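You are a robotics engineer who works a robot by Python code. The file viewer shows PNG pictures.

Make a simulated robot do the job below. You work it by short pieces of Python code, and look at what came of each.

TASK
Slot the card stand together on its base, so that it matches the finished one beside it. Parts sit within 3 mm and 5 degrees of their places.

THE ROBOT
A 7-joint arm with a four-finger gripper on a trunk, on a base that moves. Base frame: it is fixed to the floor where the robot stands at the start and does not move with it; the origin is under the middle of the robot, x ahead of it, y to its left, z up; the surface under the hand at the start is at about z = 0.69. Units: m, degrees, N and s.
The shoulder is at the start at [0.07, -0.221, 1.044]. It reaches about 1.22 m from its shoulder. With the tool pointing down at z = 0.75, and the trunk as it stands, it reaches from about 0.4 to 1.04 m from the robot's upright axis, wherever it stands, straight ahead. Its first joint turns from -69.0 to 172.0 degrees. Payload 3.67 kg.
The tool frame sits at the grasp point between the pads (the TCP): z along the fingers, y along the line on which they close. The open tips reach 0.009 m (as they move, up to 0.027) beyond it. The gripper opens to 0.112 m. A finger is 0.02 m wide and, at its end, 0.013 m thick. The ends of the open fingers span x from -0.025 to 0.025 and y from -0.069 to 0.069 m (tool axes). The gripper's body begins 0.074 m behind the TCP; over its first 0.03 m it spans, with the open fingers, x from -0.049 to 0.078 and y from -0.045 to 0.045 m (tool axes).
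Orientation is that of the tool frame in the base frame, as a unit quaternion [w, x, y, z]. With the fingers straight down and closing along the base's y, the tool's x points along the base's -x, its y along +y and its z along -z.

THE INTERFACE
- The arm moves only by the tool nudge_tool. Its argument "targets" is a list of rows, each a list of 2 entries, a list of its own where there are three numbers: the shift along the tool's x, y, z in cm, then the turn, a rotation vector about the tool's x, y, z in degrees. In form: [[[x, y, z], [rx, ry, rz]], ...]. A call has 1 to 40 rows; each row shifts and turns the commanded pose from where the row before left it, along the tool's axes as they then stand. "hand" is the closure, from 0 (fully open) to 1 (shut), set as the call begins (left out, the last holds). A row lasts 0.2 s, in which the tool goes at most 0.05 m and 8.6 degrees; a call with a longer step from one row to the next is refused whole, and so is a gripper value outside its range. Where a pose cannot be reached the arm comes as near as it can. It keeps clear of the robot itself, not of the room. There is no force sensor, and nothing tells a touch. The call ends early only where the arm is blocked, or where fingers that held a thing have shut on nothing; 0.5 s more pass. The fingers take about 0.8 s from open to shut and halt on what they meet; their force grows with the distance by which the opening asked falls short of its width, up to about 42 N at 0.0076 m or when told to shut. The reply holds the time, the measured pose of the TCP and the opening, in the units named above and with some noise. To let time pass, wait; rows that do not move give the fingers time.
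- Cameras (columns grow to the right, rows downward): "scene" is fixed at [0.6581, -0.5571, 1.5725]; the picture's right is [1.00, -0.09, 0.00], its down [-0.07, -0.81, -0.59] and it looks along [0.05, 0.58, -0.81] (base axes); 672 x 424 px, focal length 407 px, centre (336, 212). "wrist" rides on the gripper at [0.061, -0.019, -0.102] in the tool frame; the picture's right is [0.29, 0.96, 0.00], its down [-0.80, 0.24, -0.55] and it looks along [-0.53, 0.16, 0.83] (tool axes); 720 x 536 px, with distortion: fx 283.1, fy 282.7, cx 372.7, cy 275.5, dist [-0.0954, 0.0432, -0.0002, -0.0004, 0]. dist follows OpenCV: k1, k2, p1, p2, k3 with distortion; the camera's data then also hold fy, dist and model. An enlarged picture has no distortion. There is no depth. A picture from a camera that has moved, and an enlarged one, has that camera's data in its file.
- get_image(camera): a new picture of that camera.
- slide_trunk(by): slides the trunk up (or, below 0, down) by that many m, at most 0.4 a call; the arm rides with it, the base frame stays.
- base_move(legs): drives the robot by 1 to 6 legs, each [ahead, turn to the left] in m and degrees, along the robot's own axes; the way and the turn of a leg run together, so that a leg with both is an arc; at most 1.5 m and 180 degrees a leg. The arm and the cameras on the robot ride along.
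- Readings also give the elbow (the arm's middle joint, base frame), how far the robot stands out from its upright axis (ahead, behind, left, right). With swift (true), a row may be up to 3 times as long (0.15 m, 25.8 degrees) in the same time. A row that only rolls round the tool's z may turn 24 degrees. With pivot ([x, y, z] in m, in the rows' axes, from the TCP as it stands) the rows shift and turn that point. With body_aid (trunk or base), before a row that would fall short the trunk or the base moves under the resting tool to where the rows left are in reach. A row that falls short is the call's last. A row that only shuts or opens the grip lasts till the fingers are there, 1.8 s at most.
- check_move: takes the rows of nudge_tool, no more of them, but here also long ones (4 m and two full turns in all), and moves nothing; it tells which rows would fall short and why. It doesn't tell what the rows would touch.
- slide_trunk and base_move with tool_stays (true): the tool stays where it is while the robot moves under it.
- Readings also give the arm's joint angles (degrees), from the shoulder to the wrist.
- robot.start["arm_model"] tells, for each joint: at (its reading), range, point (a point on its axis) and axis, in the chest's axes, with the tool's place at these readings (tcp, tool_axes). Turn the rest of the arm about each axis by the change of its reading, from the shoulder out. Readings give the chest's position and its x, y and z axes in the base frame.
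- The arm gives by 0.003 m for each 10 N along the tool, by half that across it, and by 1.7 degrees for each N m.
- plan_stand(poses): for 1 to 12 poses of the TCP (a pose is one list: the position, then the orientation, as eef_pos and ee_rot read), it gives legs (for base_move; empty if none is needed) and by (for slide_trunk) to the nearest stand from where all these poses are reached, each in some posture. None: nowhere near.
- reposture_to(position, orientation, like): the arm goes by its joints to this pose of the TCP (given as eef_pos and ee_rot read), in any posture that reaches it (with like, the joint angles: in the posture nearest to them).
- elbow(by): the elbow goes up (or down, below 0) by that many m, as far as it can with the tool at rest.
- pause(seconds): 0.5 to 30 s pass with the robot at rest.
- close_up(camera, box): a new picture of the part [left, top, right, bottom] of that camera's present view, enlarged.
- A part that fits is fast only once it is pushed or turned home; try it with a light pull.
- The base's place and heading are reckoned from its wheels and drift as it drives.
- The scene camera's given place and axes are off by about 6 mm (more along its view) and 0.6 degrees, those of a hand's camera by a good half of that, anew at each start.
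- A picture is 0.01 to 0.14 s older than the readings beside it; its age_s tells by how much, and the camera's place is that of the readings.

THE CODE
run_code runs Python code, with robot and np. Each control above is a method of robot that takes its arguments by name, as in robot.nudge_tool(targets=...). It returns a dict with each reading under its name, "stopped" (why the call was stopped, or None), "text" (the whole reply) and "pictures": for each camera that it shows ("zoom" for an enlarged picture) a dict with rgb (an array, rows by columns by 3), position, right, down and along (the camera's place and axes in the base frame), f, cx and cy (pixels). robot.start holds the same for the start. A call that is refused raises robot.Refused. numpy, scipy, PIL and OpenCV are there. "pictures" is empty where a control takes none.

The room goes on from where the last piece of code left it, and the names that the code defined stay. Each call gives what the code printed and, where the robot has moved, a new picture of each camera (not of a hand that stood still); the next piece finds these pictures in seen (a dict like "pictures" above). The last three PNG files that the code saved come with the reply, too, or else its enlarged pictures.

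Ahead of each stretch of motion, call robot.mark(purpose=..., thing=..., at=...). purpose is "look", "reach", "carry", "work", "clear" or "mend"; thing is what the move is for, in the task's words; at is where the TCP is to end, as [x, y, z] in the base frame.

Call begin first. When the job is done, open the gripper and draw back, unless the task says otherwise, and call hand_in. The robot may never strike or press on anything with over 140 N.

Request:
begin()

```text
The code runs in /workdir/runs/start0.
t: 0.0
eef_pos: [0.5799, 0.0975, 0.9963]
ee_rot: [0.001, 0.0, 1.0, -0.001]
grip_width: 0.1121
joint angles: [156.8, -3.7, 36.4, 111.3, -14.3, -48.6, 44.8]
elbow: [0.2993, -0.1637, 1.5089]
trunk travel left (down, up): [-0.492, 0.348]
robot x, y, heading: [-0.0003, -0.0017, -0.0]
stands out: [0.649, 0.28, 0.3, 0.3]
chest position: [0.0009, 0.0001, 1.0439]
chest axes: [[1.0, 0.0, -0.0001], [0.0, 1.0, 0.0001], [0.0001, -0.0001, 1.0]]
at 0 s; pictures: scene, wrist
```

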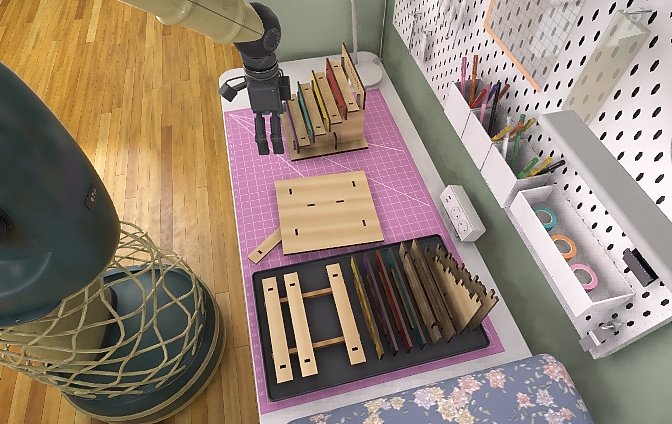

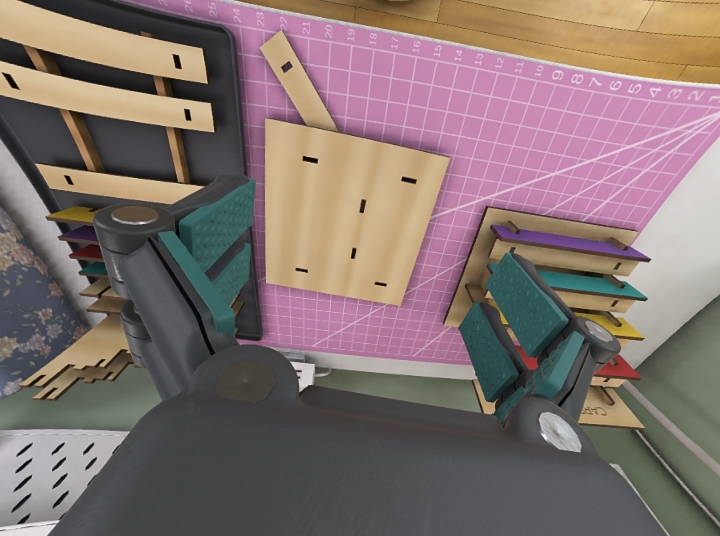

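```python
from PIL import Image
print(robot.start.keys())
print(robot.start['arm_model'])
for k,v in robot.start['pictures'].items():
    print(k,{a:b for a,b in v.items() if a!='rgb'})
r1=robot.close_up(camera='scene',box=[260,30,400,170])
r2=robot.close_up(camera='scene',box=[330,225,510,385])
r3=robot.close_up(camera='scene',box=[235,155,405,285])
for r in (r1,r2,r3):
    print({a:(b if a!='rgb' else b.shape) for a,b in r['pictures']['zoom'].items()})
```

```text
dict_keys(['stopped', 'text', 't', 'eef_pos', 'ee_rot', 'grip_width', 'joint angles', 'elbow', 'trunk travel left (down, up)', 'robot x, y, heading', 'stands out', 'chest position', 'chest axes', 'pictures', 'arm_model'])
{'at': [156.82, -3.74, 36.44, 111.31, -14.34, -48.56, 44.78], 'range': [[-66.0, 170.0], [-23.0, 147.0], [-147.0, 147.0], [2.0, 144.0], [-164.0, 164.0], [-115.0, 115.0], [-172.0, 172.0]], 'point': [[0.0698, -0.136, 0.0001], [0.0698, -0.2213, 0.0001], [0.1311, -0.2111, 0.1432], [0.3005, -0.1656, 0.4643], [0.4052, -0.0744, 0.3892], [0.5789, 0.0981, 0.1733], [0.5789, 0.0981, 0.1183]], 'axis': [[0.0, -1.0, 0.0001], [0.9193, -0.0001, -0.3935], [0.3927, 0.0654, 0.9173], [-0.5667, 0.8028, 0.1853], [0.5321, 0.5284, -0.6616], [0.7048, -0.7094, 0.0004], [0.0004, -0.0001, -1.0]], 'slides': [False, False, False, False, False, False, False], 'tcp': [0.579, 0.0981, -0.0482], 'tool_axes': [[-1.0, -0.0006, -0.0004], [-0.0006, 1.0, -0.0001], [0.0004, -0.0001, -1.0]]}
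scene {'position': array([ 0.6581, -0.5571,  1.5725]), 'right': array([ 0.9959, -0.0906,  0.    ]), 'down': array([-0.0734, -0.8062, -0.587 ]), 'along': array([ 0.0532,  0.5846, -0.8096]), 'f': 407.3, 'cx': 336.0, 'cy': 212.0, 'age_s': 0.034}
wrist {'position': array([0.5192, 0.0783, 1.0974]), 'right': array([-2.883e-01,  9.575e-01,  3.000e-04]), 'down': array([0.7977, 0.2399, 0.5533]), 'along': array([ 0.5297,  0.1597, -0.833 ]), 'f': 283.1, 'cx': 372.7, 'cy': 275.5, 'fy': 282.7, 'dist': array([-0.0954,  0.0432, -0.0002, -0.0004,  0.    ]), 'model': 'radial', 'age_s': 0.019}
{'position': array([ 0.6581, -0.5571,  1.5725]), 'right': array([ 0.9959, -0.0906,  0.    ]), 'down': array([-0.0734, -0.8062, -0.587 ]), 'along': array([ 0.0532,  0.5846, -0.8096]), 'f': 1233.5, 'cx': 354.2, 'cy': 551.2, 'age_s': 0.034, 'rgb': (424, 672, 3)}
{'position': array([ 0.6581, -0.5571,  1.5725]), 'right': array([ 0.9959, -0.0906,  0.    ]), 'down': array([-0.0734, -0.8062, -0.587 ]), 'along': array([ 0.0532,  0.5846, -0.8096]), 'f': 1079.3, 'cx': 113.4, 'cy': -34.4, 'age_s': 0.034, 'rgb': (424, 672, 3)}
{'position': array([ 0.6581, -0.5571,  1.5725]), 'right': array([ 0.9959, -0.0906,  0.    ]), 'down': array([-0.0734, -0.8062, -0.587 ]), 'along': array([ 0.0532,  0.5846, -0.8096]), 'f': 1328.4, 'cx': 388.2, 'cy': 185.9, 'age_s': 0.034, 'rgb': (424, 672, 3)}
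at 0 s; pictures: 002_zoom.png, 003_zoom.png, 004_zoom.png
```

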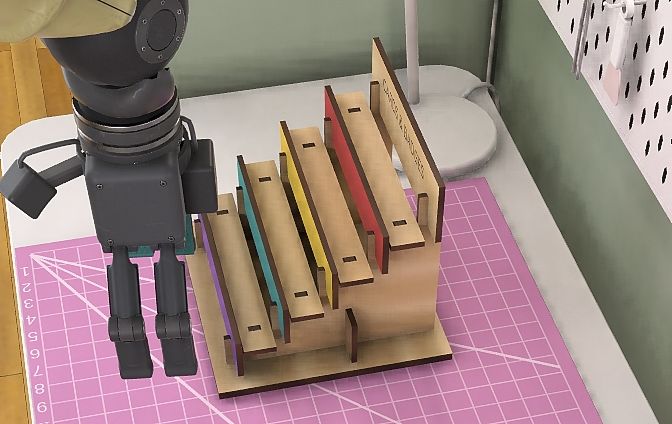

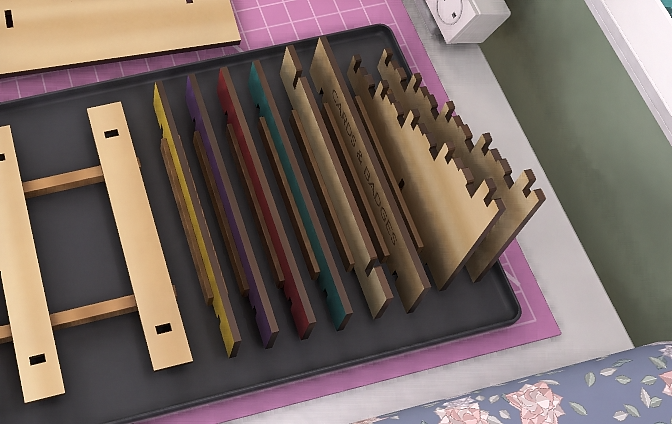

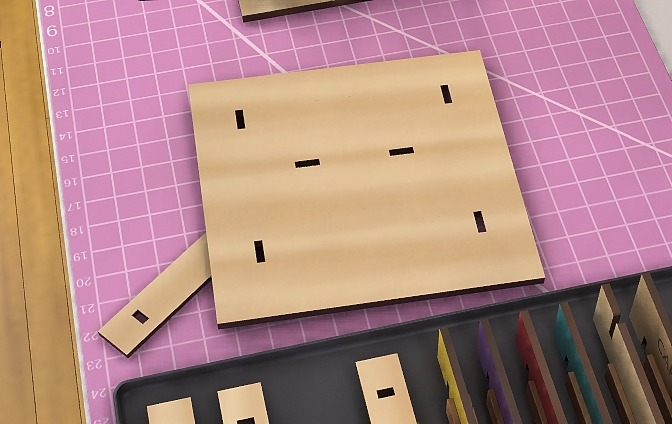

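```python
import os, cv2
def zoom(cam,box,name=None):
    r=robot.close_up(camera=cam,box=box)
    p=r['pictures']['zoom']
    if name: Image.fromarray(p['rgb']).save(name)
    return p
Z={}
Z['m1']=zoom('scene',[275,95,387,166],'a.png')
Z['m2']=zoom('scene',[275,36,387,107],'b.png')
Z['w1']=zoom('wrist',[430,190,690,440],'c.png')
```

```text
at 0 s; pictures: a.png, b.png, c.png
```

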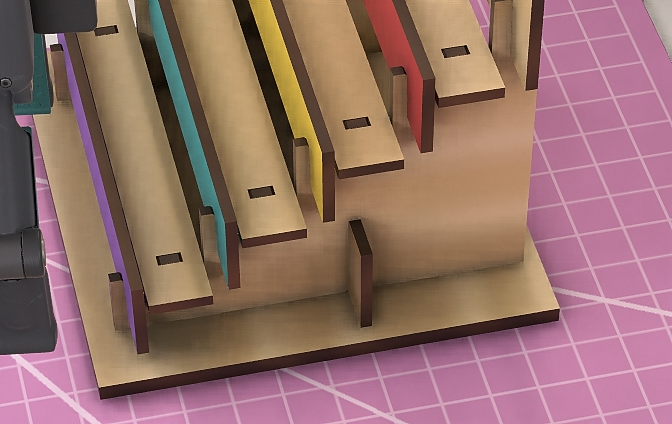

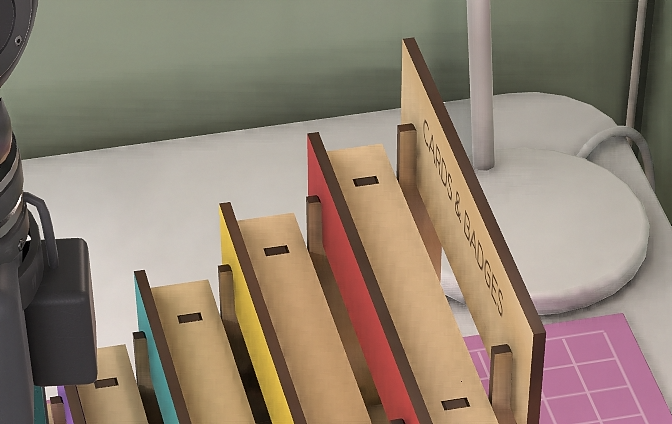

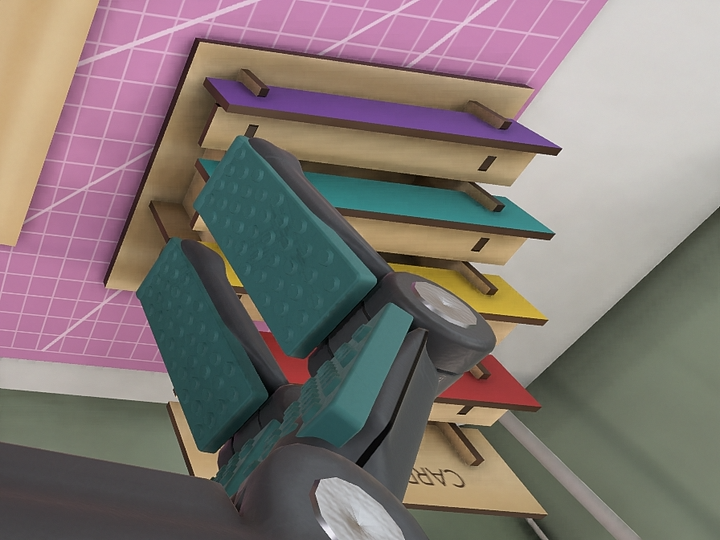

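```python
Z['b1']=zoom('scene',[238,200,350,271],'a.png')
Z['b2']=zoom('wrist',[235,20,385,170],'b.png')
Z['b3']=zoom('wrist',[240,105,470,315],'c.png')
```

```text
at 0 s; pictures: a.png, b.png, c.png
```

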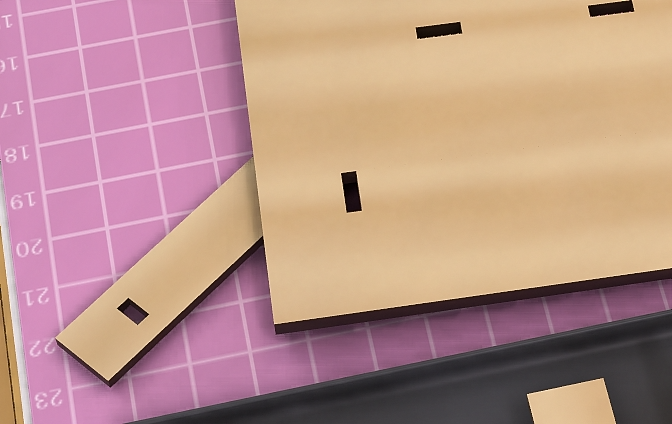

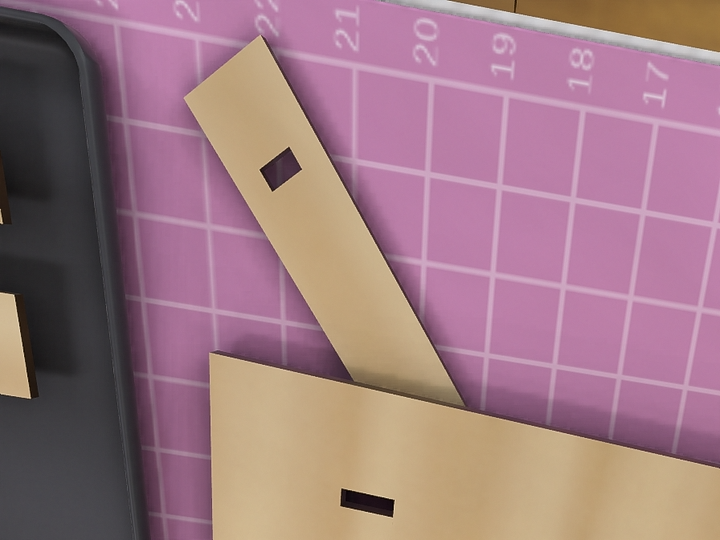

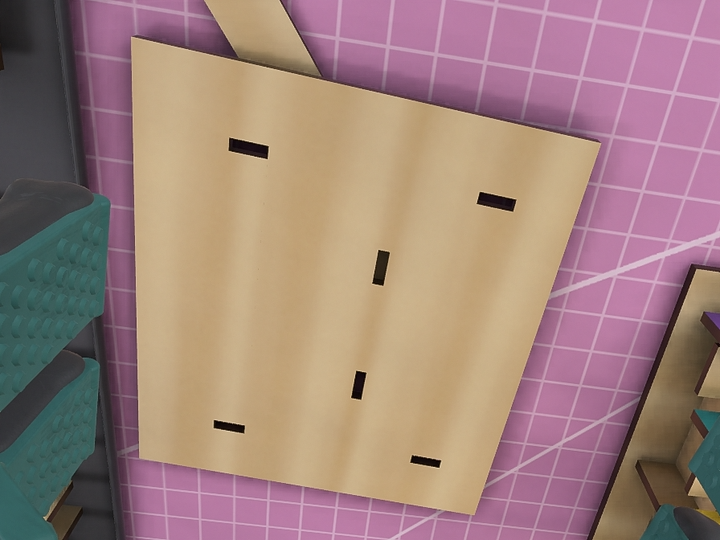

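```python
Z['r1']=zoom('scene',[400,232,512,303],'a.png')
Z['r2']=zoom('scene',[400,280,512,351],'b.png')
Z['r3']=zoom('wrist',[0,190,170,410],'c.png')
```

```text
at 0 s; pictures: a.png, b.png, c.png
```

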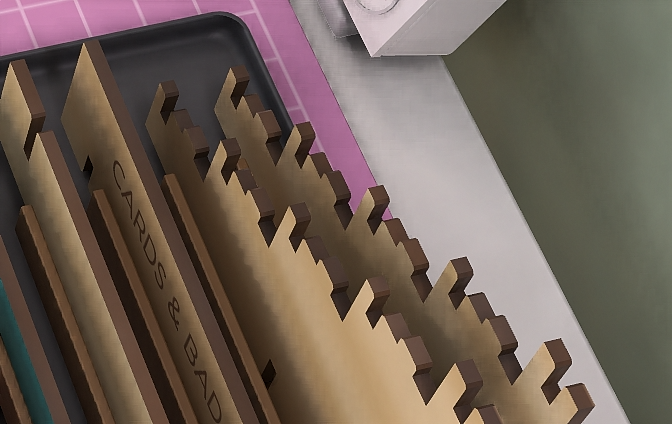

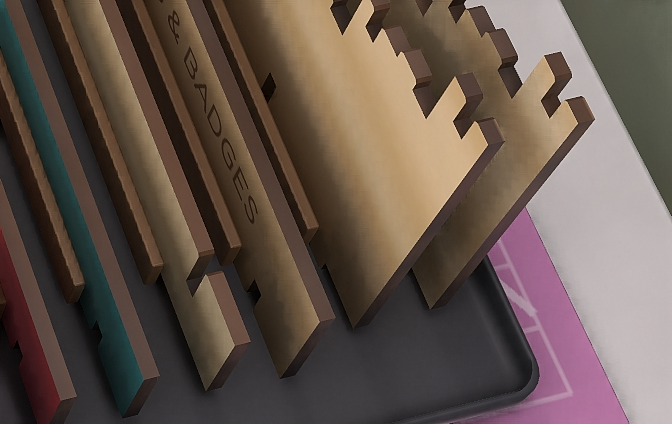

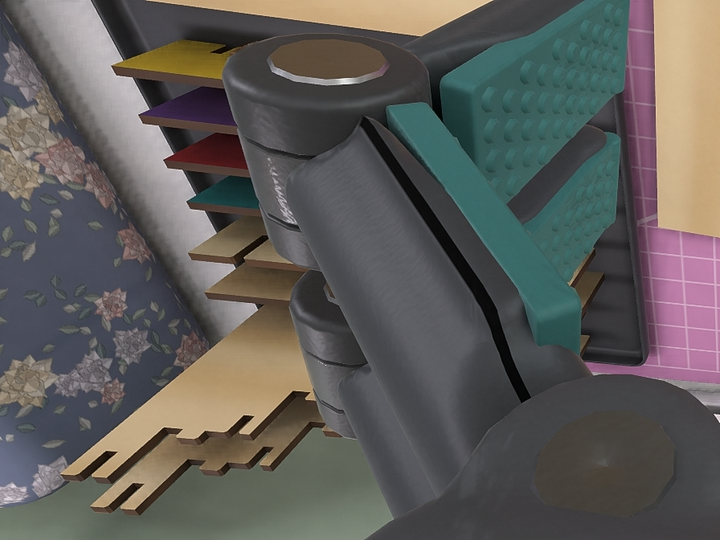

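```python
import time, pickle
for k in ['w1','b2','b3','r3','m1']:
    print(k,{a:(b if a!='rgb' else b.shape) for a,b in Z[k].items()})
t=time.time(); r=robot.close_up(camera='wrist',box=[300,200,420,290]); print(time.time()-t)
print(r['text']); print(r.keys())
print({a:(b if a!='rgb' else b.shape) for a,b in r['pictures']['zoom'].items()})
t=time.time(); r=robot.get_image(camera='wrist'); print(time.time()-t)
print(r['text'])
print([m for m in dir(robot) if not m.startswith('_')])
```

```text
w1 {'position': array([0.5192, 0.0783, 1.0974]), 'right': array([-2.883e-01,  9.575e-01,  3.000e-04]), 'down': array([0.7977, 0.2399, 0.5533]), 'along': array([ 0.5297,  0.1597, -0.833 ]), 'f': 580.3, 'cx': -41.6, 'cy': 183.9, 'age_s': 0.019, 'rgb': (540, 720, 3)}
b2 {'position': array([0.5192, 0.0783, 1.0974]), 'right': array([-2.883e-01,  9.575e-01,  3.000e-04]), 'down': array([0.7977, 0.2399, 0.5533]), 'along': array([ 0.5297,  0.1597, -0.833 ]), 'f': 939.3, 'cx': 578.9, 'cy': 895.1, 'age_s': 0.019, 'rgb': (540, 720, 3)}
b3 {'position': array([0.5192, 0.0783, 1.0974]), 'right': array([-2.883e-01,  9.575e-01,  3.000e-04]), 'down': array([0.7977, 0.2399, 0.5533]), 'along': array([ 0.5297,  0.1597, -0.833 ]), 'f': 698.7, 'cx': 405.9, 'cy': 440.1, 'age_s': 0.019, 'rgb': (540, 720, 3)}
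r3 {'position': array([0.5192, 0.0783, 1.0974]), 'right': array([-2.883e-01,  9.575e-01,  3.000e-04]), 'down': array([0.7977, 0.2399, 0.5533]), 'along': array([ 0.5297,  0.1597, -0.833 ]), 'f': 659.5, 'cx': 909.7, 'cy': 209.9, 'age_s': 0.019, 'rgb': (540, 720, 3)}
m1 {'position': array([ 0.6581, -0.5571,  1.5725]), 'right': array([ 0.9959, -0.0906,  0.    ]), 'down': array([-0.0734, -0.8062, -0.587 ]), 'along': array([ 0.0532,  0.5846, -0.8096]), 'f': 2432.2, 'cx': 365.9, 'cy': 698.7, 'age_s': 0.034, 'rgb': (424, 672, 3)}
1.2552025318145752
5.92 times; it has an f, cx and cy of its own
dict_keys(['stopped', 'text', '5.92 times; it has an f, cx and cy of its own', 'pictures'])
{'position': array([0.5192, 0.0783, 1.0974]), 'right': array([-2.883e-01,  9.575e-01,  3.000e-04]), 'down': array([0.7977, 0.2399, 0.5533]), 'along': array([ 0.5297,  0.1597, -0.833 ]), 'f': 1676.6, 'cx': 436.3, 'cy': 453.2, 'age_s': 0.019, 'rgb': (540, 720, 3)}
1.6732749938964844
taken
['Refused', 'start']
at 0 s; pictures: 014_zoom.png
```

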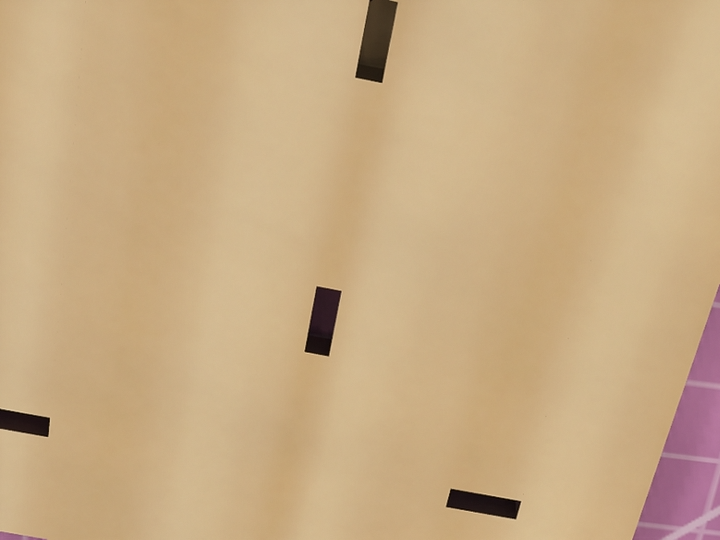

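```python
lib = r'''
import numpy as np, cv2, time, pickle
from PIL import Image
from scipy.spatial.transform import Rotation as Rot
from scipy.optimize import least_squares
np.set_printoptions(precision=4,suppress=True,linewidth=160)
def q2R(q): return Rot.from_quat([q[1],q[2],q[3],q[0]]).as_matrix()
def R2q(R):
    q=Rot.from_matrix(R).as_quat(); return [q[3],q[0],q[1],q[2]]
def ortho(R):
    U,S,Vt=np.linalg.svd(R); return U@Vt
def camR(p): return ortho(np.stack([p['right'],p['down'],p['along']],1))
def proj(c,P):
    P=np.atleast_2d(np.asarray(P,float)); X=(P-c['C'])@c['R']
    return np.stack([c['f']*X[:,0]/X[:,2]+c['cx'],c['f']*X[:,1]/X[:,2]+c['cy']],1)
def ray(c,uv):
    uv=np.atleast_2d(np.asarray(uv,float))
    d=np.stack([(uv[:,0]-c['cx'])/c['f'],(uv[:,1]-c['cy'])/c['f'],np.ones(len(uv))],1)@c['R'].T
    return d/np.linalg.norm(d,axis=1,keepdims=True)
def onplane(c,uv,p0,n):
    d=ray(c,uv); n=np.asarray(n,float); t=((np.asarray(p0)-c['C'])@n)/(d@n); return c['C']+d*t[:,None]
def onz(c,uv,z): return onplane(c,uv,[0,0,z],[0,0,1])
def tri(obs):
    A=np.zeros((3,3));b=np.zeros(3)
    for c,uv in obs:
        d=ray(c,uv)[0]; M=np.eye(3)-np.outer(d,d); A+=M; b+=M@c['C']
    P=np.linalg.solve(A,b)
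    e=[np.linalg.norm(np.cross(P-c['C'],ray(c,uv)[0])) for c,uv in obs]
    return P,e
def mosaic(robot,cam,box,k=6,fout=None):
    W,H=(672,424) if cam=='scene' else (720,536)
    f0=407.3 if cam=='scene' else 283.1
    tw,th=W/k,H/k
    l,t,r,b=box
    nx=max(1,int(np.ceil((r-l-tw)/(tw*0.96)-1e-6))+1); ny=max(1,int(np.ceil((b-t-th)/(th*0.96)-1e-6))+1)
    xs=np.linspace(l,r-tw,nx) if nx>1 else [min(max((l+r-tw)/2,0),W-tw)]
    ys=np.linspace(t,b-th,ny) if ny>1 else [min(max((t+b-th)/2,0),H-th)]
    tiles=[]
    for y in ys:
        for x in xs:
            tiles.append(robot.close_up(camera=cam,box=[float(x),float(y),float(x+tw),float(y+th)])['pictures']['zoom'])
    f=fout or f0*k
    x0=min(-p['cx']/p['f'] for p in tiles); x1=max((p['rgb'].shape[1]-p['cx'])/p['f'] for p in tiles)
    y0=min(-p['cy']/p['f'] for p in tiles); y1=max((p['rgb'].shape[0]-p['cy'])/p['f'] for p in tiles)
    w=int((x1-x0)*f); h=int((y1-y0)*f); cx=-x0*f; cy=-y0*f   # index coordinates (pixel centre = integer)
    acc=np.zeros((h,w,3),np.float32); wt=np.zeros((h,w),np.float32)
    for p in tiles:
        s=f/p['f']; hh,ww=p['rgb'].shape[:2]
        ox=cx-s*(p['cx']-0.5); oy=cy-s*(p['cy']-0.5)
        X0=max(0,int(ox)-2);Y0=max(0,int(oy)-2);X1=min(w,int(ox+s*ww)+3);Y1=min(h,int(oy+s*hh)+3)
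        M=np.array([[s,0,ox-X0],[0,s,oy-Y0]])
        m=np.minimum.outer(np.minimum(np.arange(hh),np.arange(hh)[::-1]),np.minimum(np.arange(ww),np.arange(ww)[::-1])).astype(np.float32)
        m=np.clip(m-1,0,30)
        a=cv2.warpAffine(p['rgb'].astype(np.float32),M,(X1-X0,Y1-Y0),flags=cv2.INTER_CUBIC,borderMode=cv2.BORDER_REPLICATE)
        mm=cv2.warpAffine(m,M,(X1-X0,Y1-Y0),flags=cv2.INTER_LINEAR)
        acc[Y0:Y1,X0:X1]+=a*mm[...,None]; wt[Y0:Y1,X0:X1]+=mm
    img=np.clip(acc/np.maximum(wt,1e-6)[...,None],0,255).astype(np.uint8)
    p=tiles[0]
    return dict(cam=cam,img=img,f=f,cx=cx,cy=cy,C=np.array(p['position']),R=camR(p),C0=np.array(p['position']),R0=camR(p))
def show(c,name,box=None,s=None,pts=None,lines=None,grid=None,maxw=1400,maxh=1100,gain=1.0):
    img=c['img'] if isinstance(c,dict) else c
    if box is None: box=[0,0,img.shape[1],img.shape[0]]
    l,t,r,b=[int(v) for v in box]
    if s is None: s=min(maxw/(r-l),maxh/(b-t))
    M=np.array([[s,0,-l*s],[0,s,-t*s]],float)
    src=img
    if s<0.7: src=cv2.GaussianBlur(img,(0,0),0.4/s)
    o=cv2.warpAffine(src,M,(int((r-l)*s),int((b-t)*s)),flags=cv2.INTER_CUBIC)
    if gain!=1: o=(255*(o/255.)**(1/gain)).astype(np.uint8)
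    o=np.ascontiguousarray(o)
    T=lambda p:(int(round((p[0]-l)*s*16)),int(round((p[1]-t)*s*16)))
    if grid:
        for x in range((l//grid+1)*grid,r,grid):
            X=int((x-l)*s); cv2.line(o,(X,0),(X,8),(255,255,0),1); cv2.putText(o,str(x),(X+2,20),0,0.4,(255,255,0),1)
            for y in range((t//grid+1)*grid,b,grid):
                cv2.drawMarker(o,(X,int((y-t)*s)),(0,255,255),cv2.MARKER_CROSS,5,1)
        for y in range((t//grid+1)*grid,b,grid):
            Y=int((y-t)*s); cv2.line(o,(0,Y),(8,Y),(255,255,0),1); cv2.putText(o,str(y),(10,Y+4),0,0.4,(255,255,0),1)
    if lines is not None:
        for ln in lines:
            col=ln[2] if len(ln)>2 else (0,255,0)
            if np.all(np.abs(np.r_[ln[0],ln[1]])<3e4): cv2.line(o,T(ln[0]),T(ln[1]),col,1,cv2.LINE_AA,4)
    if pts is not None:
        for i,p in enumerate(pts):
            cv2.circle(o,T(p),3*16,(255,0,0),1,cv2.LINE_AA,4)
            cv2.putText(o,str(i),(T(p)[0]//16+5,T(p)[1]//16-5),0,0.45,(0,0,255),1)
    Image.fromarray(o).save(name); return s
'''
open('lib.py','w').write(lib); exec(lib)
t=time.time()
S0=mosaic(robot,'scene',[215,30,530,420],6)
print(time.time()-t,S0['img'].shape)
W0=mosaic(robot,'wrist',[0,0,720,440],4)
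print(time.time()-t,W0['img'].shape)
pickle.dump((S0,W0),open('v0.pkl','wb'))
show(S0,'a.png',grid=200); show(W0,'b.png',grid=200)
```

```text
15.089448928833008 (2340, 1890, 3)
38.79921364784241 (1862, 2996, 3)
at 0 s; pictures: a.png, b.png
```

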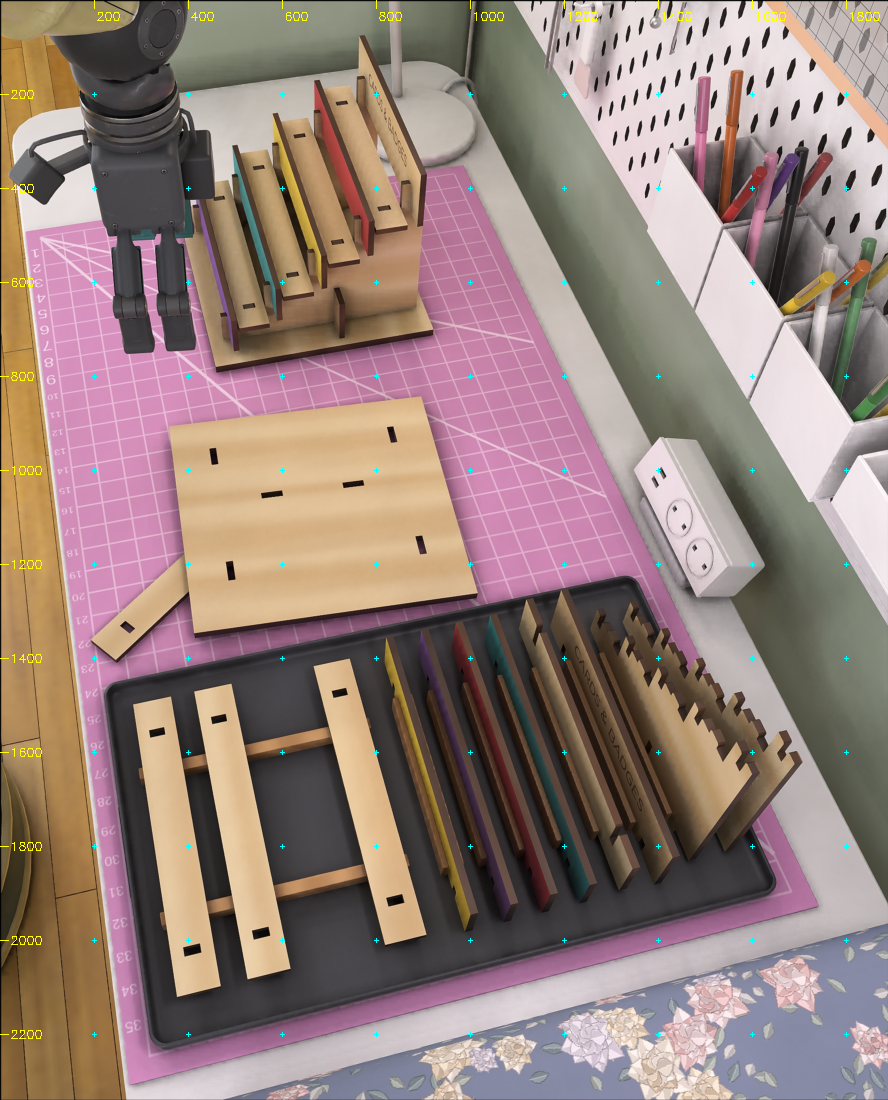

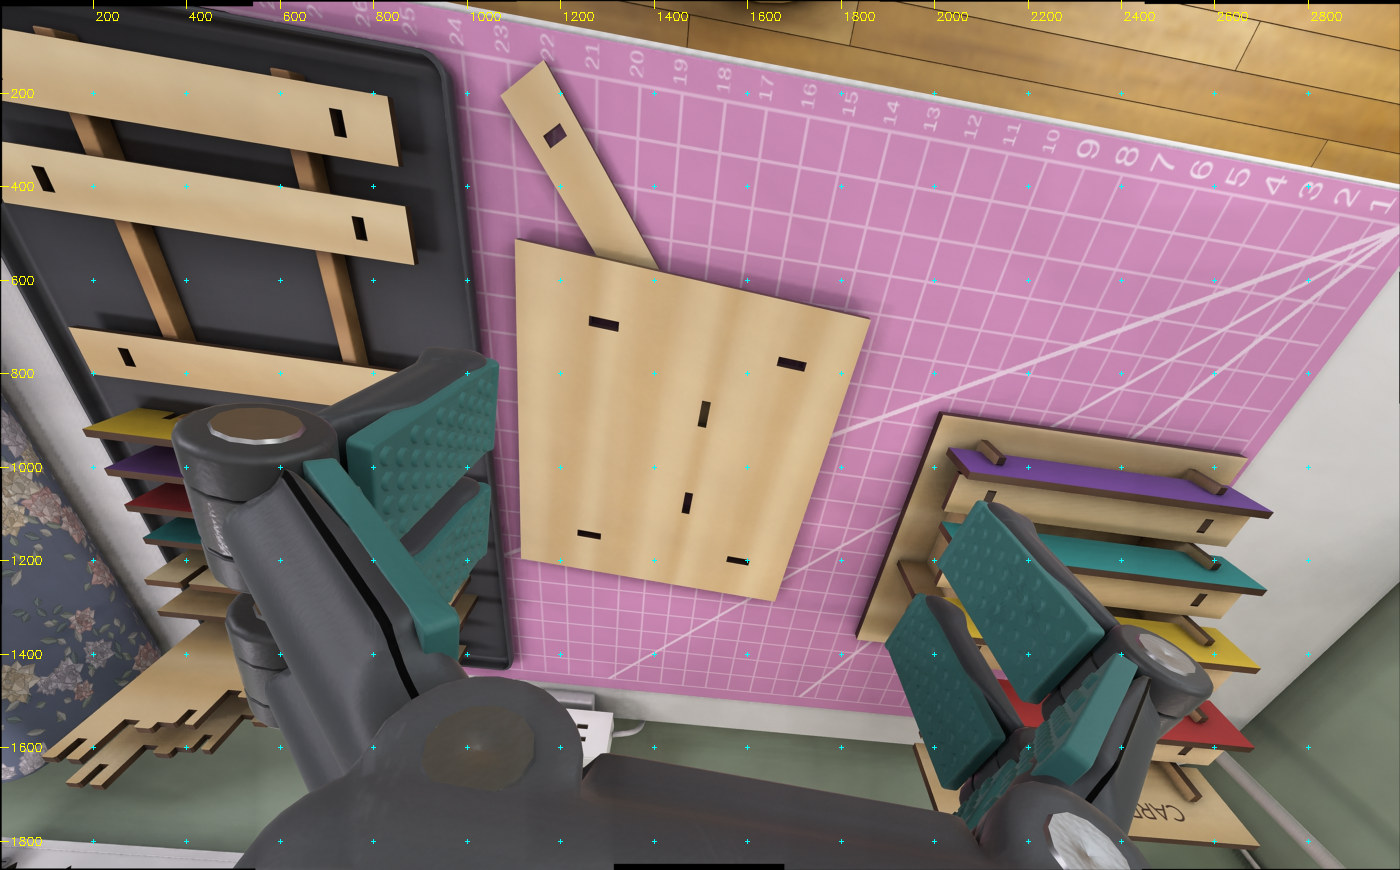

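```python
lib2 = r'''
from scipy.ndimage import map_coordinates, gaussian_filter1d
def sample(img,P):
    P=np.asarray(P,np.float32)
    sh=P.shape[:-1]; P2=P.reshape(-1,2)
    x0=int(max(0,P2[:,0].min()-3));y0=int(max(0,P2[:,1].min()-3));x1=int(P2[:,0].max()+5);y1=int(P2[:,1].max()+5)
    sub=img[y0:max(y1,y0+1),x0:max(x1,x0+1)].astype(np.float32)
    if sub.size==0: return np.zeros(sh+(3,))
    return np.stack([map_coordinates(sub[...,k],[P2[:,1]-y0,P2[:,0]-x0],order=1,mode='nearest') for k in range(3)],-1).reshape(sh+(3,))
def edgepts(img,a,b,w=5,n=None,m=0.15,sig=1.0,sign=0):
    a=np.asarray(a,float);b=np.asarray(b,float);L=np.linalg.norm(b-a);d=(b-a)/L;nr=np.array([-d[1],d[0]])
    n=n or int(np.clip(L/2,5,80))
    ts=np.linspace(m,1-m,n); ss=np.arange(-w-2,w+2.01,0.25)
    P=a+ts[:,None,None]*(b-a)+ss[None,:,None]*nr
    V=sum(sample(img,P+k*d) for k in (-1,0,1))/3
    G=gaussian_filter1d(V,sig*4,axis=1,order=1,mode='nearest')*4
    g=np.linalg.norm(G,axis=2)
    if sign: g=g*(np.sign(G.sum(2))==sign)
    g[:,:8]=0; g[:,-8:]=0
    j=g.argmax(1); i=np.arange(n); j=np.clip(j,1,len(ss)-2)
    den=g[i,j-1]-2*g[i,j]+g[i,j+1]; off=np.where(np.abs(den)>1e-9,0.5*(g[i,j-1]-g[i,j+1])/np.where(np.abs(den)>1e-9,den,1),0)
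    s=ss[j]+0.25*np.clip(off,-1,1)
    return a+ts[:,None]*(b-a)+s[:,None]*nr, g[i,j], ts, s
def fitline(img,a,b,w=5,**k):
    a=np.asarray(a,float);b=np.asarray(b,float)
    P,g,ts,s=edgepts(img,a,b,w,**k)
    wt=np.ones(len(s)); co=np.array([0,np.median(s)])
    for it in range(12):
        r=s-np.polyval(co,ts); sc=max(0.3,3*0.6**it); wt=g/(g.max()+1e-9)/(1+(r/sc)**2)+1e-9
        co=np.polyfit(ts,s,1,w=np.sqrt(wt))
    d=(b-a)/np.linalg.norm(b-a);nr=np.array([-d[1],d[0]])
    return a+co[1]*nr, b+(co[0]+co[1])*nr
def isect(l1,l2):
    h=lambda l:np.cross(np.r_[l[0],1],np.r_[l[1],1]); x=np.cross(h(l1),h(l2)); return x[:2]/x[2]
def refpoly(img,P,w=5,it=2,**k):
    P=np.asarray(P,float)
    for _ in range(it):
        L=[fitline(img,P[i],P[(i+1)%len(P)],w,**k) for i in range(len(P))]
        P=np.array([isect(L[i-1],L[i]) for i in range(len(P))]); w=max(2,w/2)
    return P
def blobquad(img,uv,r=60,thr=None):
    x,y=[int(v) for v in uv]; x0=max(0,x-r); y0=max(0,y-r)
    sub=img[y0:y+r,x0:x+r].astype(np.float32)[...,1]
    sub=cv2.GaussianBlur(sub,(0,0),0.8)
    bg=np.percentile(sub,75); 
    if thr is None: thr=0.62*bg
    n,lab,st,ce=cv2.connectedComponentsWithStats((sub<thr).astype(np.uint8))
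    k=min([i for i in range(1,n) if st[i,4]>20],key=lambda i:np.hypot(ce[i,0]+x0-x,ce[i,1]+y0-y))
    cnt=max(cv2.findContours((lab==k).astype(np.uint8),cv2.RETR_EXTERNAL,cv2.CHAIN_APPROX_NONE)[0],key=len)
    h=cv2.convexHull(cnt)[:,0].astype(float)
    import itertools
    while len(h)>4:
        ar=[abs((h[i-1]-h[i])[0]*(h[(i+1)%len(h)]-h[i])[1]-(h[i-1]-h[i])[1]*(h[(i+1)%len(h)]-h[i])[0]) for i in range(len(h))]
        h=np.delete(h,int(np.argmin(ar)),0)
    return refpoly(img,h+[x0,y0],3,2,m=0.22)
def quadc(Q): return isect((Q[0],Q[2]),(Q[1],Q[3]))
'''
open('lib2.py','w').write(lib2); exec(lib2)
kS=2340/1100; kW=2996/1400
# base corners: order (x-,y+),(x+,y+),(x+,y-),(x-,y-)
bS=refpoly(S0['img'],np.array([[169,427],[421,397],[477,594],[194,633]])*kS,5)
bW=refpoly(W0['img'],np.array([[870,319],[776,602],[521,558],[515,240]])*kW,5)
hS=np.array([[213,456],[392,434],[421,544],[230,570],[272,494],[353,484]])*kS
hW=np.array([[791,364],[738,560],[589,535],[604,323],[704,414],[687,503]])*kW
qS=[blobquad(S0['img'],p,40) for p in hS]; qW=[blobquad(W0['img'],p,60) for p in hW]
for a,b in zip(bS,bW): print('corner',tri([(S0,a),(W0,b)]))
for a,b in zip(qS,qW): print('hole',tri([(S0,quadc(a)),(W0,quadc(b))]))
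pl=lambda Q:[(Q[i],Q[(i+1)%len(Q)]) for i in range(len(Q))]
show(S0,'a.png',[150,800,1050,1450],lines=sum([pl(q) for q in qS+[bS]],[]),grid=100)
show(W0,'b.png',[1000,100,1950,1350],lines=sum([pl(q) for q in qW+[bW]],[]),grid=100)
```

```text
corner (array([0.5571, 0.1984, 0.6988]), [np.float64(0.003421497183016409), np.float64(0.0034214971830164053)])
corner (array([0.812 , 0.2154, 0.7041]), [np.float64(0.0060954436957357284), np.float64(0.006095443695735588)])
corner (array([ 0.8331, -0.0208,  0.7005]), [np.float64(0.0058443466203255846), np.float64(0.005844346620325555)])
corner (array([ 0.5786, -0.0443,  0.7029]), [np.float64(0.0030737775776745915), np.float64(0.003073777577674417)])
hole (array([0.601 , 0.155 , 0.7006]), [np.float64(0.003976716835409205), np.float64(0.003976716835408991)])
hole (array([0.7771, 0.168 , 0.7034]), [np.float64(0.005761005765336518), np.float64(0.005761005765336779)])
hole (array([0.7891, 0.0349, 0.7015]), [np.float64(0.005610869168918793), np.float64(0.005610869168918938)])
hole (array([0.6129, 0.0191, 0.7021]), [np.float64(0.003697898942074299), np.float64(0.0036978989420741472)])
hole (array([0.6552, 0.1033, 0.7019]), [np.float64(0.004481951488231723), np.float64(0.0044819514882314905)])
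hole (array([0.7334, 0.1097, 0.7025]), [np.float64(0.00536272410449021), np.float64(0.005362724104490279)])
at 0 s; pictures: a.png, b.png
```

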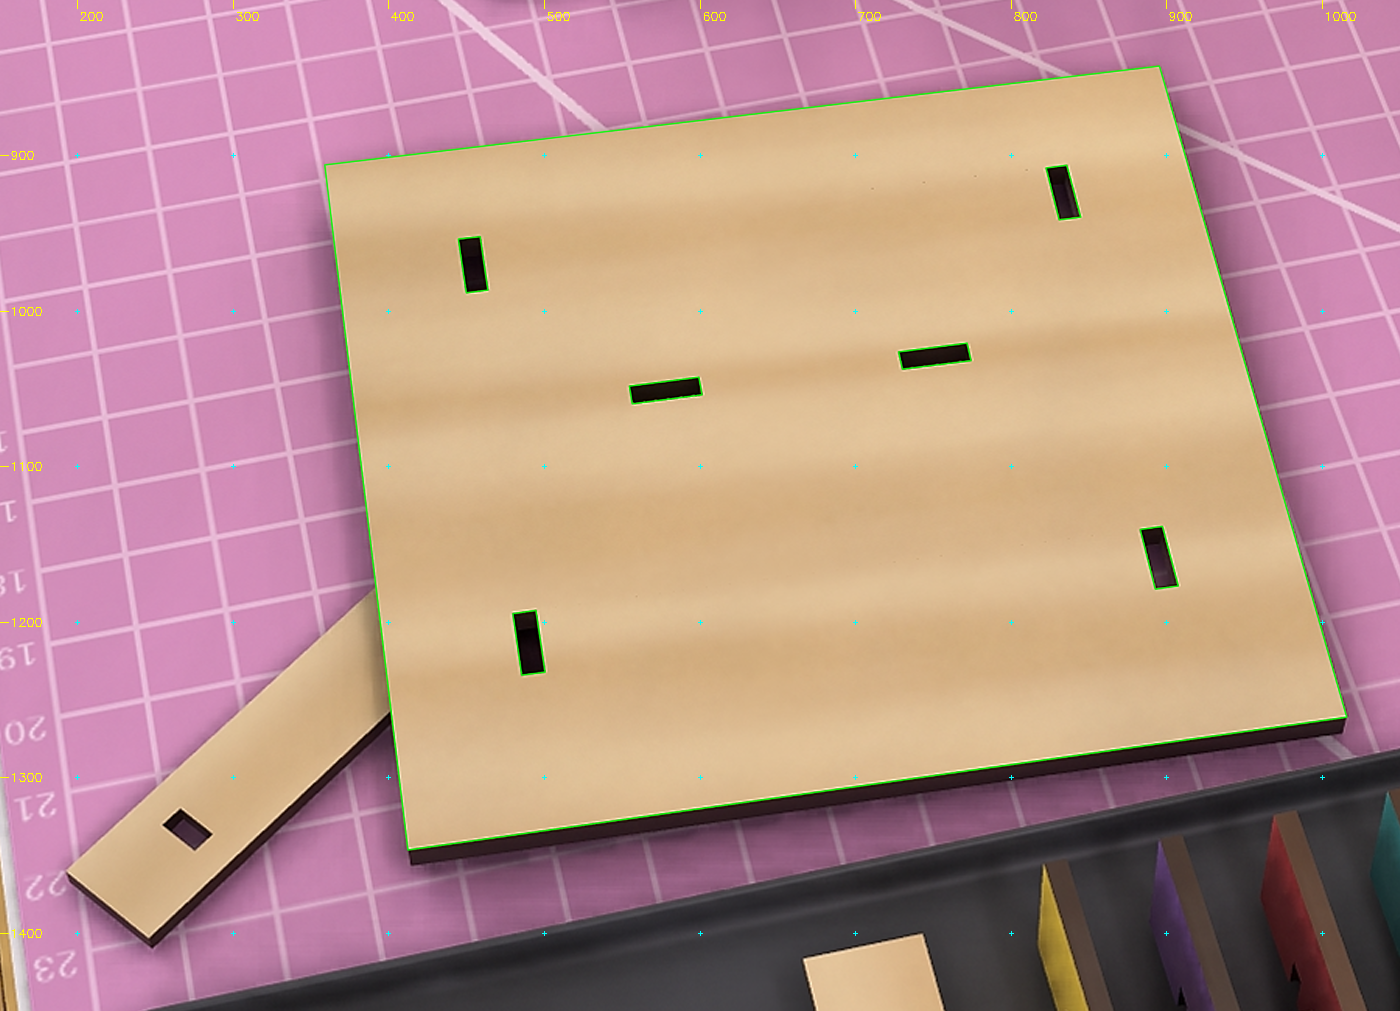

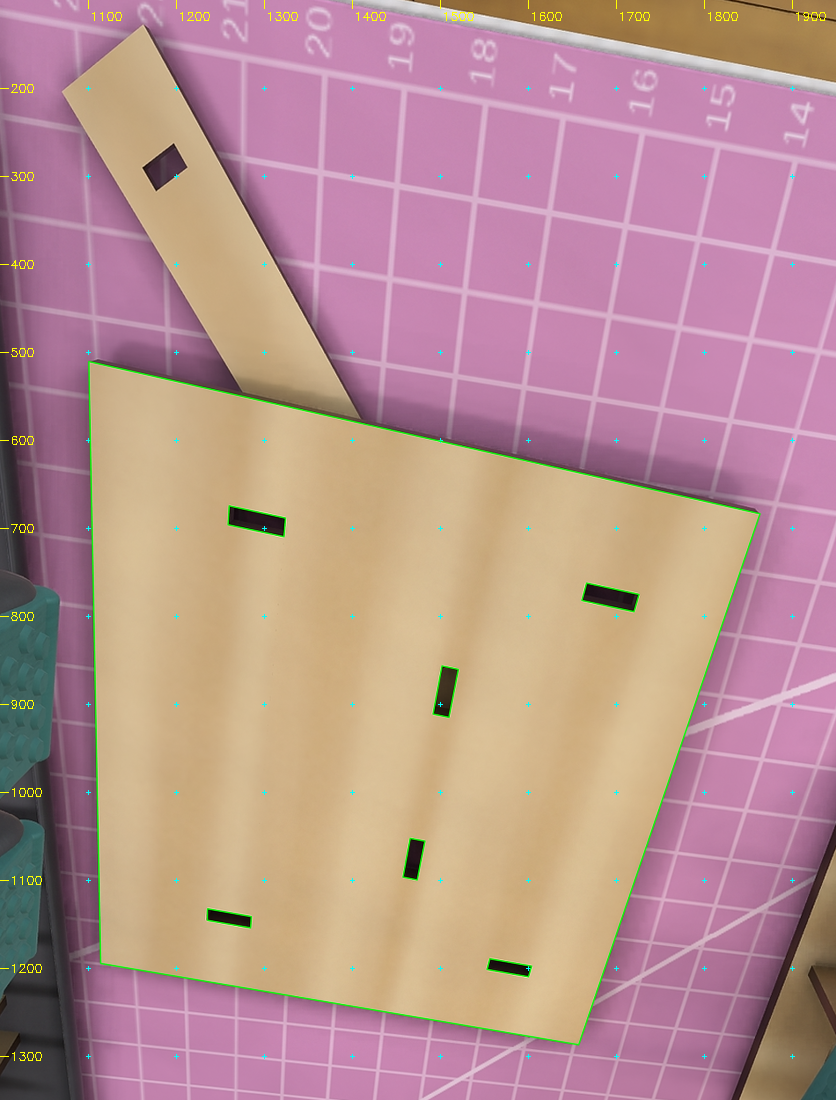

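```python
lib3 = r'''
def rect(c,o,ex,ey,ur,vr,res):
    us=np.arange(ur[0],ur[1],res); vs=np.arange(vr[1],vr[0],-res)
    U,V=np.meshgrid(us,vs); P=np.asarray(o,float)+U[...,None]*np.asarray(ex,float)+V[...,None]*np.asarray(ey,float)
    uv=proj(c,P.reshape(-1,3)).reshape(U.shape+(2,)).astype(np.float32)
    uv[((P-c['C'])@c['R'][:,2])<0.01]=-10
    return cv2.remap(c['img'],uv[...,0],uv[...,1],cv2.INTER_CUBIC)
def showrect(c,name,o,ex,ey,ur,vr,res,step=0.01,polys=None,gain=1.0):
    im=rect(c,o,ex,ey,ur,vr,res)
    if gain!=1: im=(255*(im/255.)**(1/gain)).astype(np.uint8)
    im=np.ascontiguousarray(im)
    for u in np.arange(np.ceil(ur[0]/step)*step,ur[1],step):
        X=int(round((u-ur[0])/res)); cv2.putText(im,'%d'%round(u*1000),(X-8,12),0,0.36,(255,255,0),1)
        for v in np.arange(np.ceil(vr[0]/step)*step,vr[1],step):
            cv2.drawMarker(im,(X,int(round((vr[1]-v)/res))),(0,255,255),cv2.MARKER_CROSS,4,1)
    for v in np.arange(np.ceil(vr[0]/step)*step,vr[1],step):
        cv2.putText(im,'%d'%round(v*1000),(0,int(round((vr[1]-v)/res))+4),0,0.36,(255,255,0),1)
    for p in (polys or []):
        p=np.asarray(p); q=np.stack([(p[:,0]-ur[0])/res,(vr[1]-p[:,1])/res],1)
        cv2.polylines(im,[np.round(q*16).astype(np.int32)],True,(0,255,0),1,cv2.LINE_AA,4)
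    if name: Image.fromarray(im).save(name)
    return im
'''
open('lib3.py','w').write(lib3); exec(lib3)
a=showrect(S0,None,[0,0,.69],[1,0,0],[0,1,0],(.40,1.05),(-.38,.62),0.001,0.05)
b=showrect(W0,None,[0,0,.69],[1,0,0],[0,1,0],(.40,1.05),(-.38,.62),0.001,0.05)
Image.fromarray(np.hstack([a,b])).save('a.png')
```

```text
at 0 s; pictures: a.png
```

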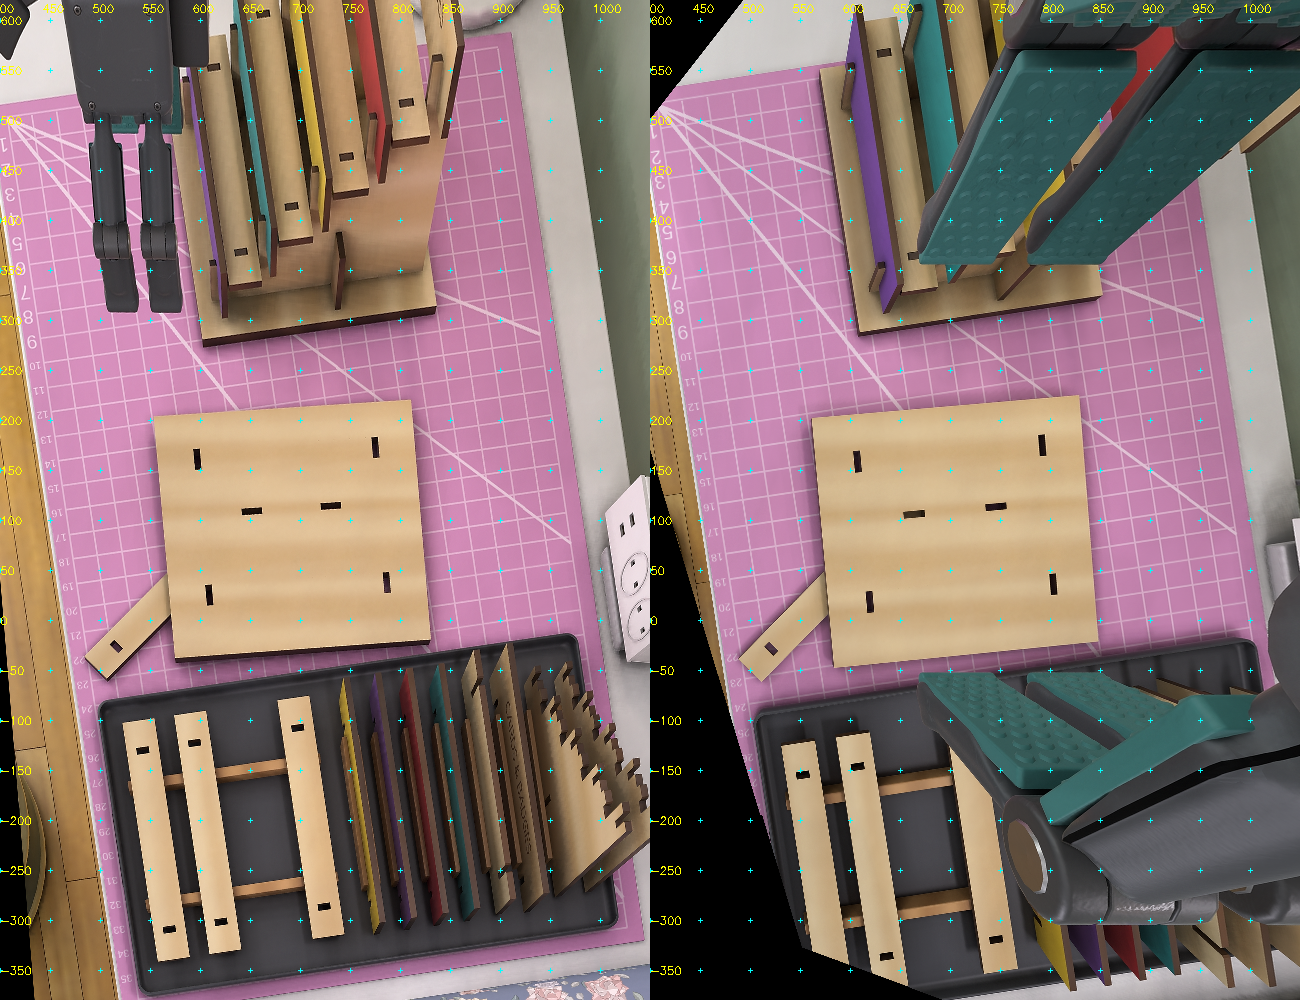

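```python
lib4 = r'''
def Rz(a): return Rot.from_euler('z',a,degrees=True).as_matrix()
def matP(m,ij):
    ij=np.atleast_2d(ij); R=Rz(m[3]); return np.array(m[:3])+np.outer(ij[:,0]*m[4],R[:,0])-np.outer(ij[:,1]*m[5],R[:,1])
def Hof(c,m):
    ij=np.array([[3,12],[15,12],[15,22],[3,22]],float); R=Rz(m[3])
    K=np.array([[c['f'],0,c['cx']],[0,c['f'],c['cy']],[0,0,1]])
    return K@c['R'].T@np.stack([R[:,0]*m[4],-R[:,1]*m[5],np.array(m[:3])-c['C']],1)
def Hap(H,p):
    q=np.c_[p,np.ones(len(p))]@H.T; return q[:,:2]/q[:,2:]
def cross_at(img,H,i,j,rng=0.25):
    g=np.linspace(-0.42,0.42,85); U,V=np.meshgrid(g,g)
    du=dv=0
    for it in range(2):
        uv=Hap(H,np.c_[(U+i+du).ravel(),(V+j+dv).ravel()]).reshape(85,85,2).astype(np.float32)
        if uv.min()<5 or uv[...,0].max()>img.shape[1]-5 or uv[...,1].max()>img.shape[0]-5: return None
        p=cv2.remap(img,uv[...,0],uv[...,1],cv2.INTER_LINEAR).astype(np.float32)
        pink=(p[...,2]>p[...,1]+8)&(p[...,0]>p[...,1]+10)&(p[...,0]>130)&(p[...,0]>p[...,2])
        if pink.mean()<0.985: return None
        G=p[...,1]; res=[]
        for pr in (np.median(G,0),np.median(G,1)):
            pr=gaussian_filter1d(pr,2)-gaussian_filter1d(pr,12)
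            k=np.argmax(np.where(np.abs(g)<=rng,pr,-99))
            if pr[k]<5 or k<7 or k>77: return None
            w=np.clip(pr[k-7:k+8]-0.3*pr[k],0,None); res.append((w*g[k-7:k+8]).sum()/w.sum())
        du+=res[0]; dv+=res[1]; rng=0.1
    return Hap(H,np.array([[i+du,j+dv]]))[0]
def matobs(c,m,seed=None):
    H=Hof(c,m); allij=[(i,j) for i in range(1,20) for j in range(1,35) if (H@[i,j,1])[2]>0.03]
    out={}
    for rad in ([3,6,10,15,50] if seed else [99]):
        for ij in allij:
            if seed and np.hypot(ij[0]-seed[0],ij[1]-seed[1])>rad: continue
            p=cross_at(c['img'],H,*ij,rng=0.34 if rad in(3,99) else 0.2)
            if p is not None: out[ij]=p
        if len(out)>=8:
            A=np.array(list(out.keys()),float);B=np.array(list(out.values()))
            if rad<=3:
                d=np.median(Hap(np.linalg.inv(H),B)-A,0); H=H@np.array([[1,0,d[0]],[0,1,d[1]],[0,0,1]])
            else:
                H2,_=cv2.findHomography(A,B,cv2.RANSAC,3.0)
                if H2 is not None: H=H2
    if len(out)<8: return np.zeros((0,2)),np.zeros((0,2))
    A=np.array(list(out.keys()),float);B=np.array(list(out.values()))
    e=np.linalg.norm(Hap(np.linalg.inv(H),B)-A,axis=1)
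    return A[e<0.05],B[e<0.05]
'''
open('lib4.py','w').write(lib4); exec(lib4)
mS=[0.407,0.502,0.69,8.0,0.025,0.025]; mW=[0.411,0.512,0.69,8.0,0.0255,0.0257]
AS,BS=matobs(S0,mS,(2,14)); AW,BW=matobs(W0,mW,(2,14))
print(len(AS),len(AW))
for c,A,B,n in((S0,AS,BS,'a.png'),(W0,AW,BW,'b.png')):
    H,_=cv2.findHomography(A,B); print(np.std(Hap(H,A)-B,0),np.std(Hap(np.linalg.inv(H),B)-A,0)*25)
    L=[(p-[6,0],p+[6,0]) for p in B]+[(p-[0,6],p+[0,6]) for p in B]
    show(c,n,lines=L,pts=Hap(H,np.array([[0,0],[0,10],[0,20],[10,10],[20,20]])))
```

```text
165 9
[0.3276 0.2836] [0.1554 0.173 ]
[0.2383 0.4058] [0.2672 0.1105]
at 0 s; pictures: a.png, b.png
```

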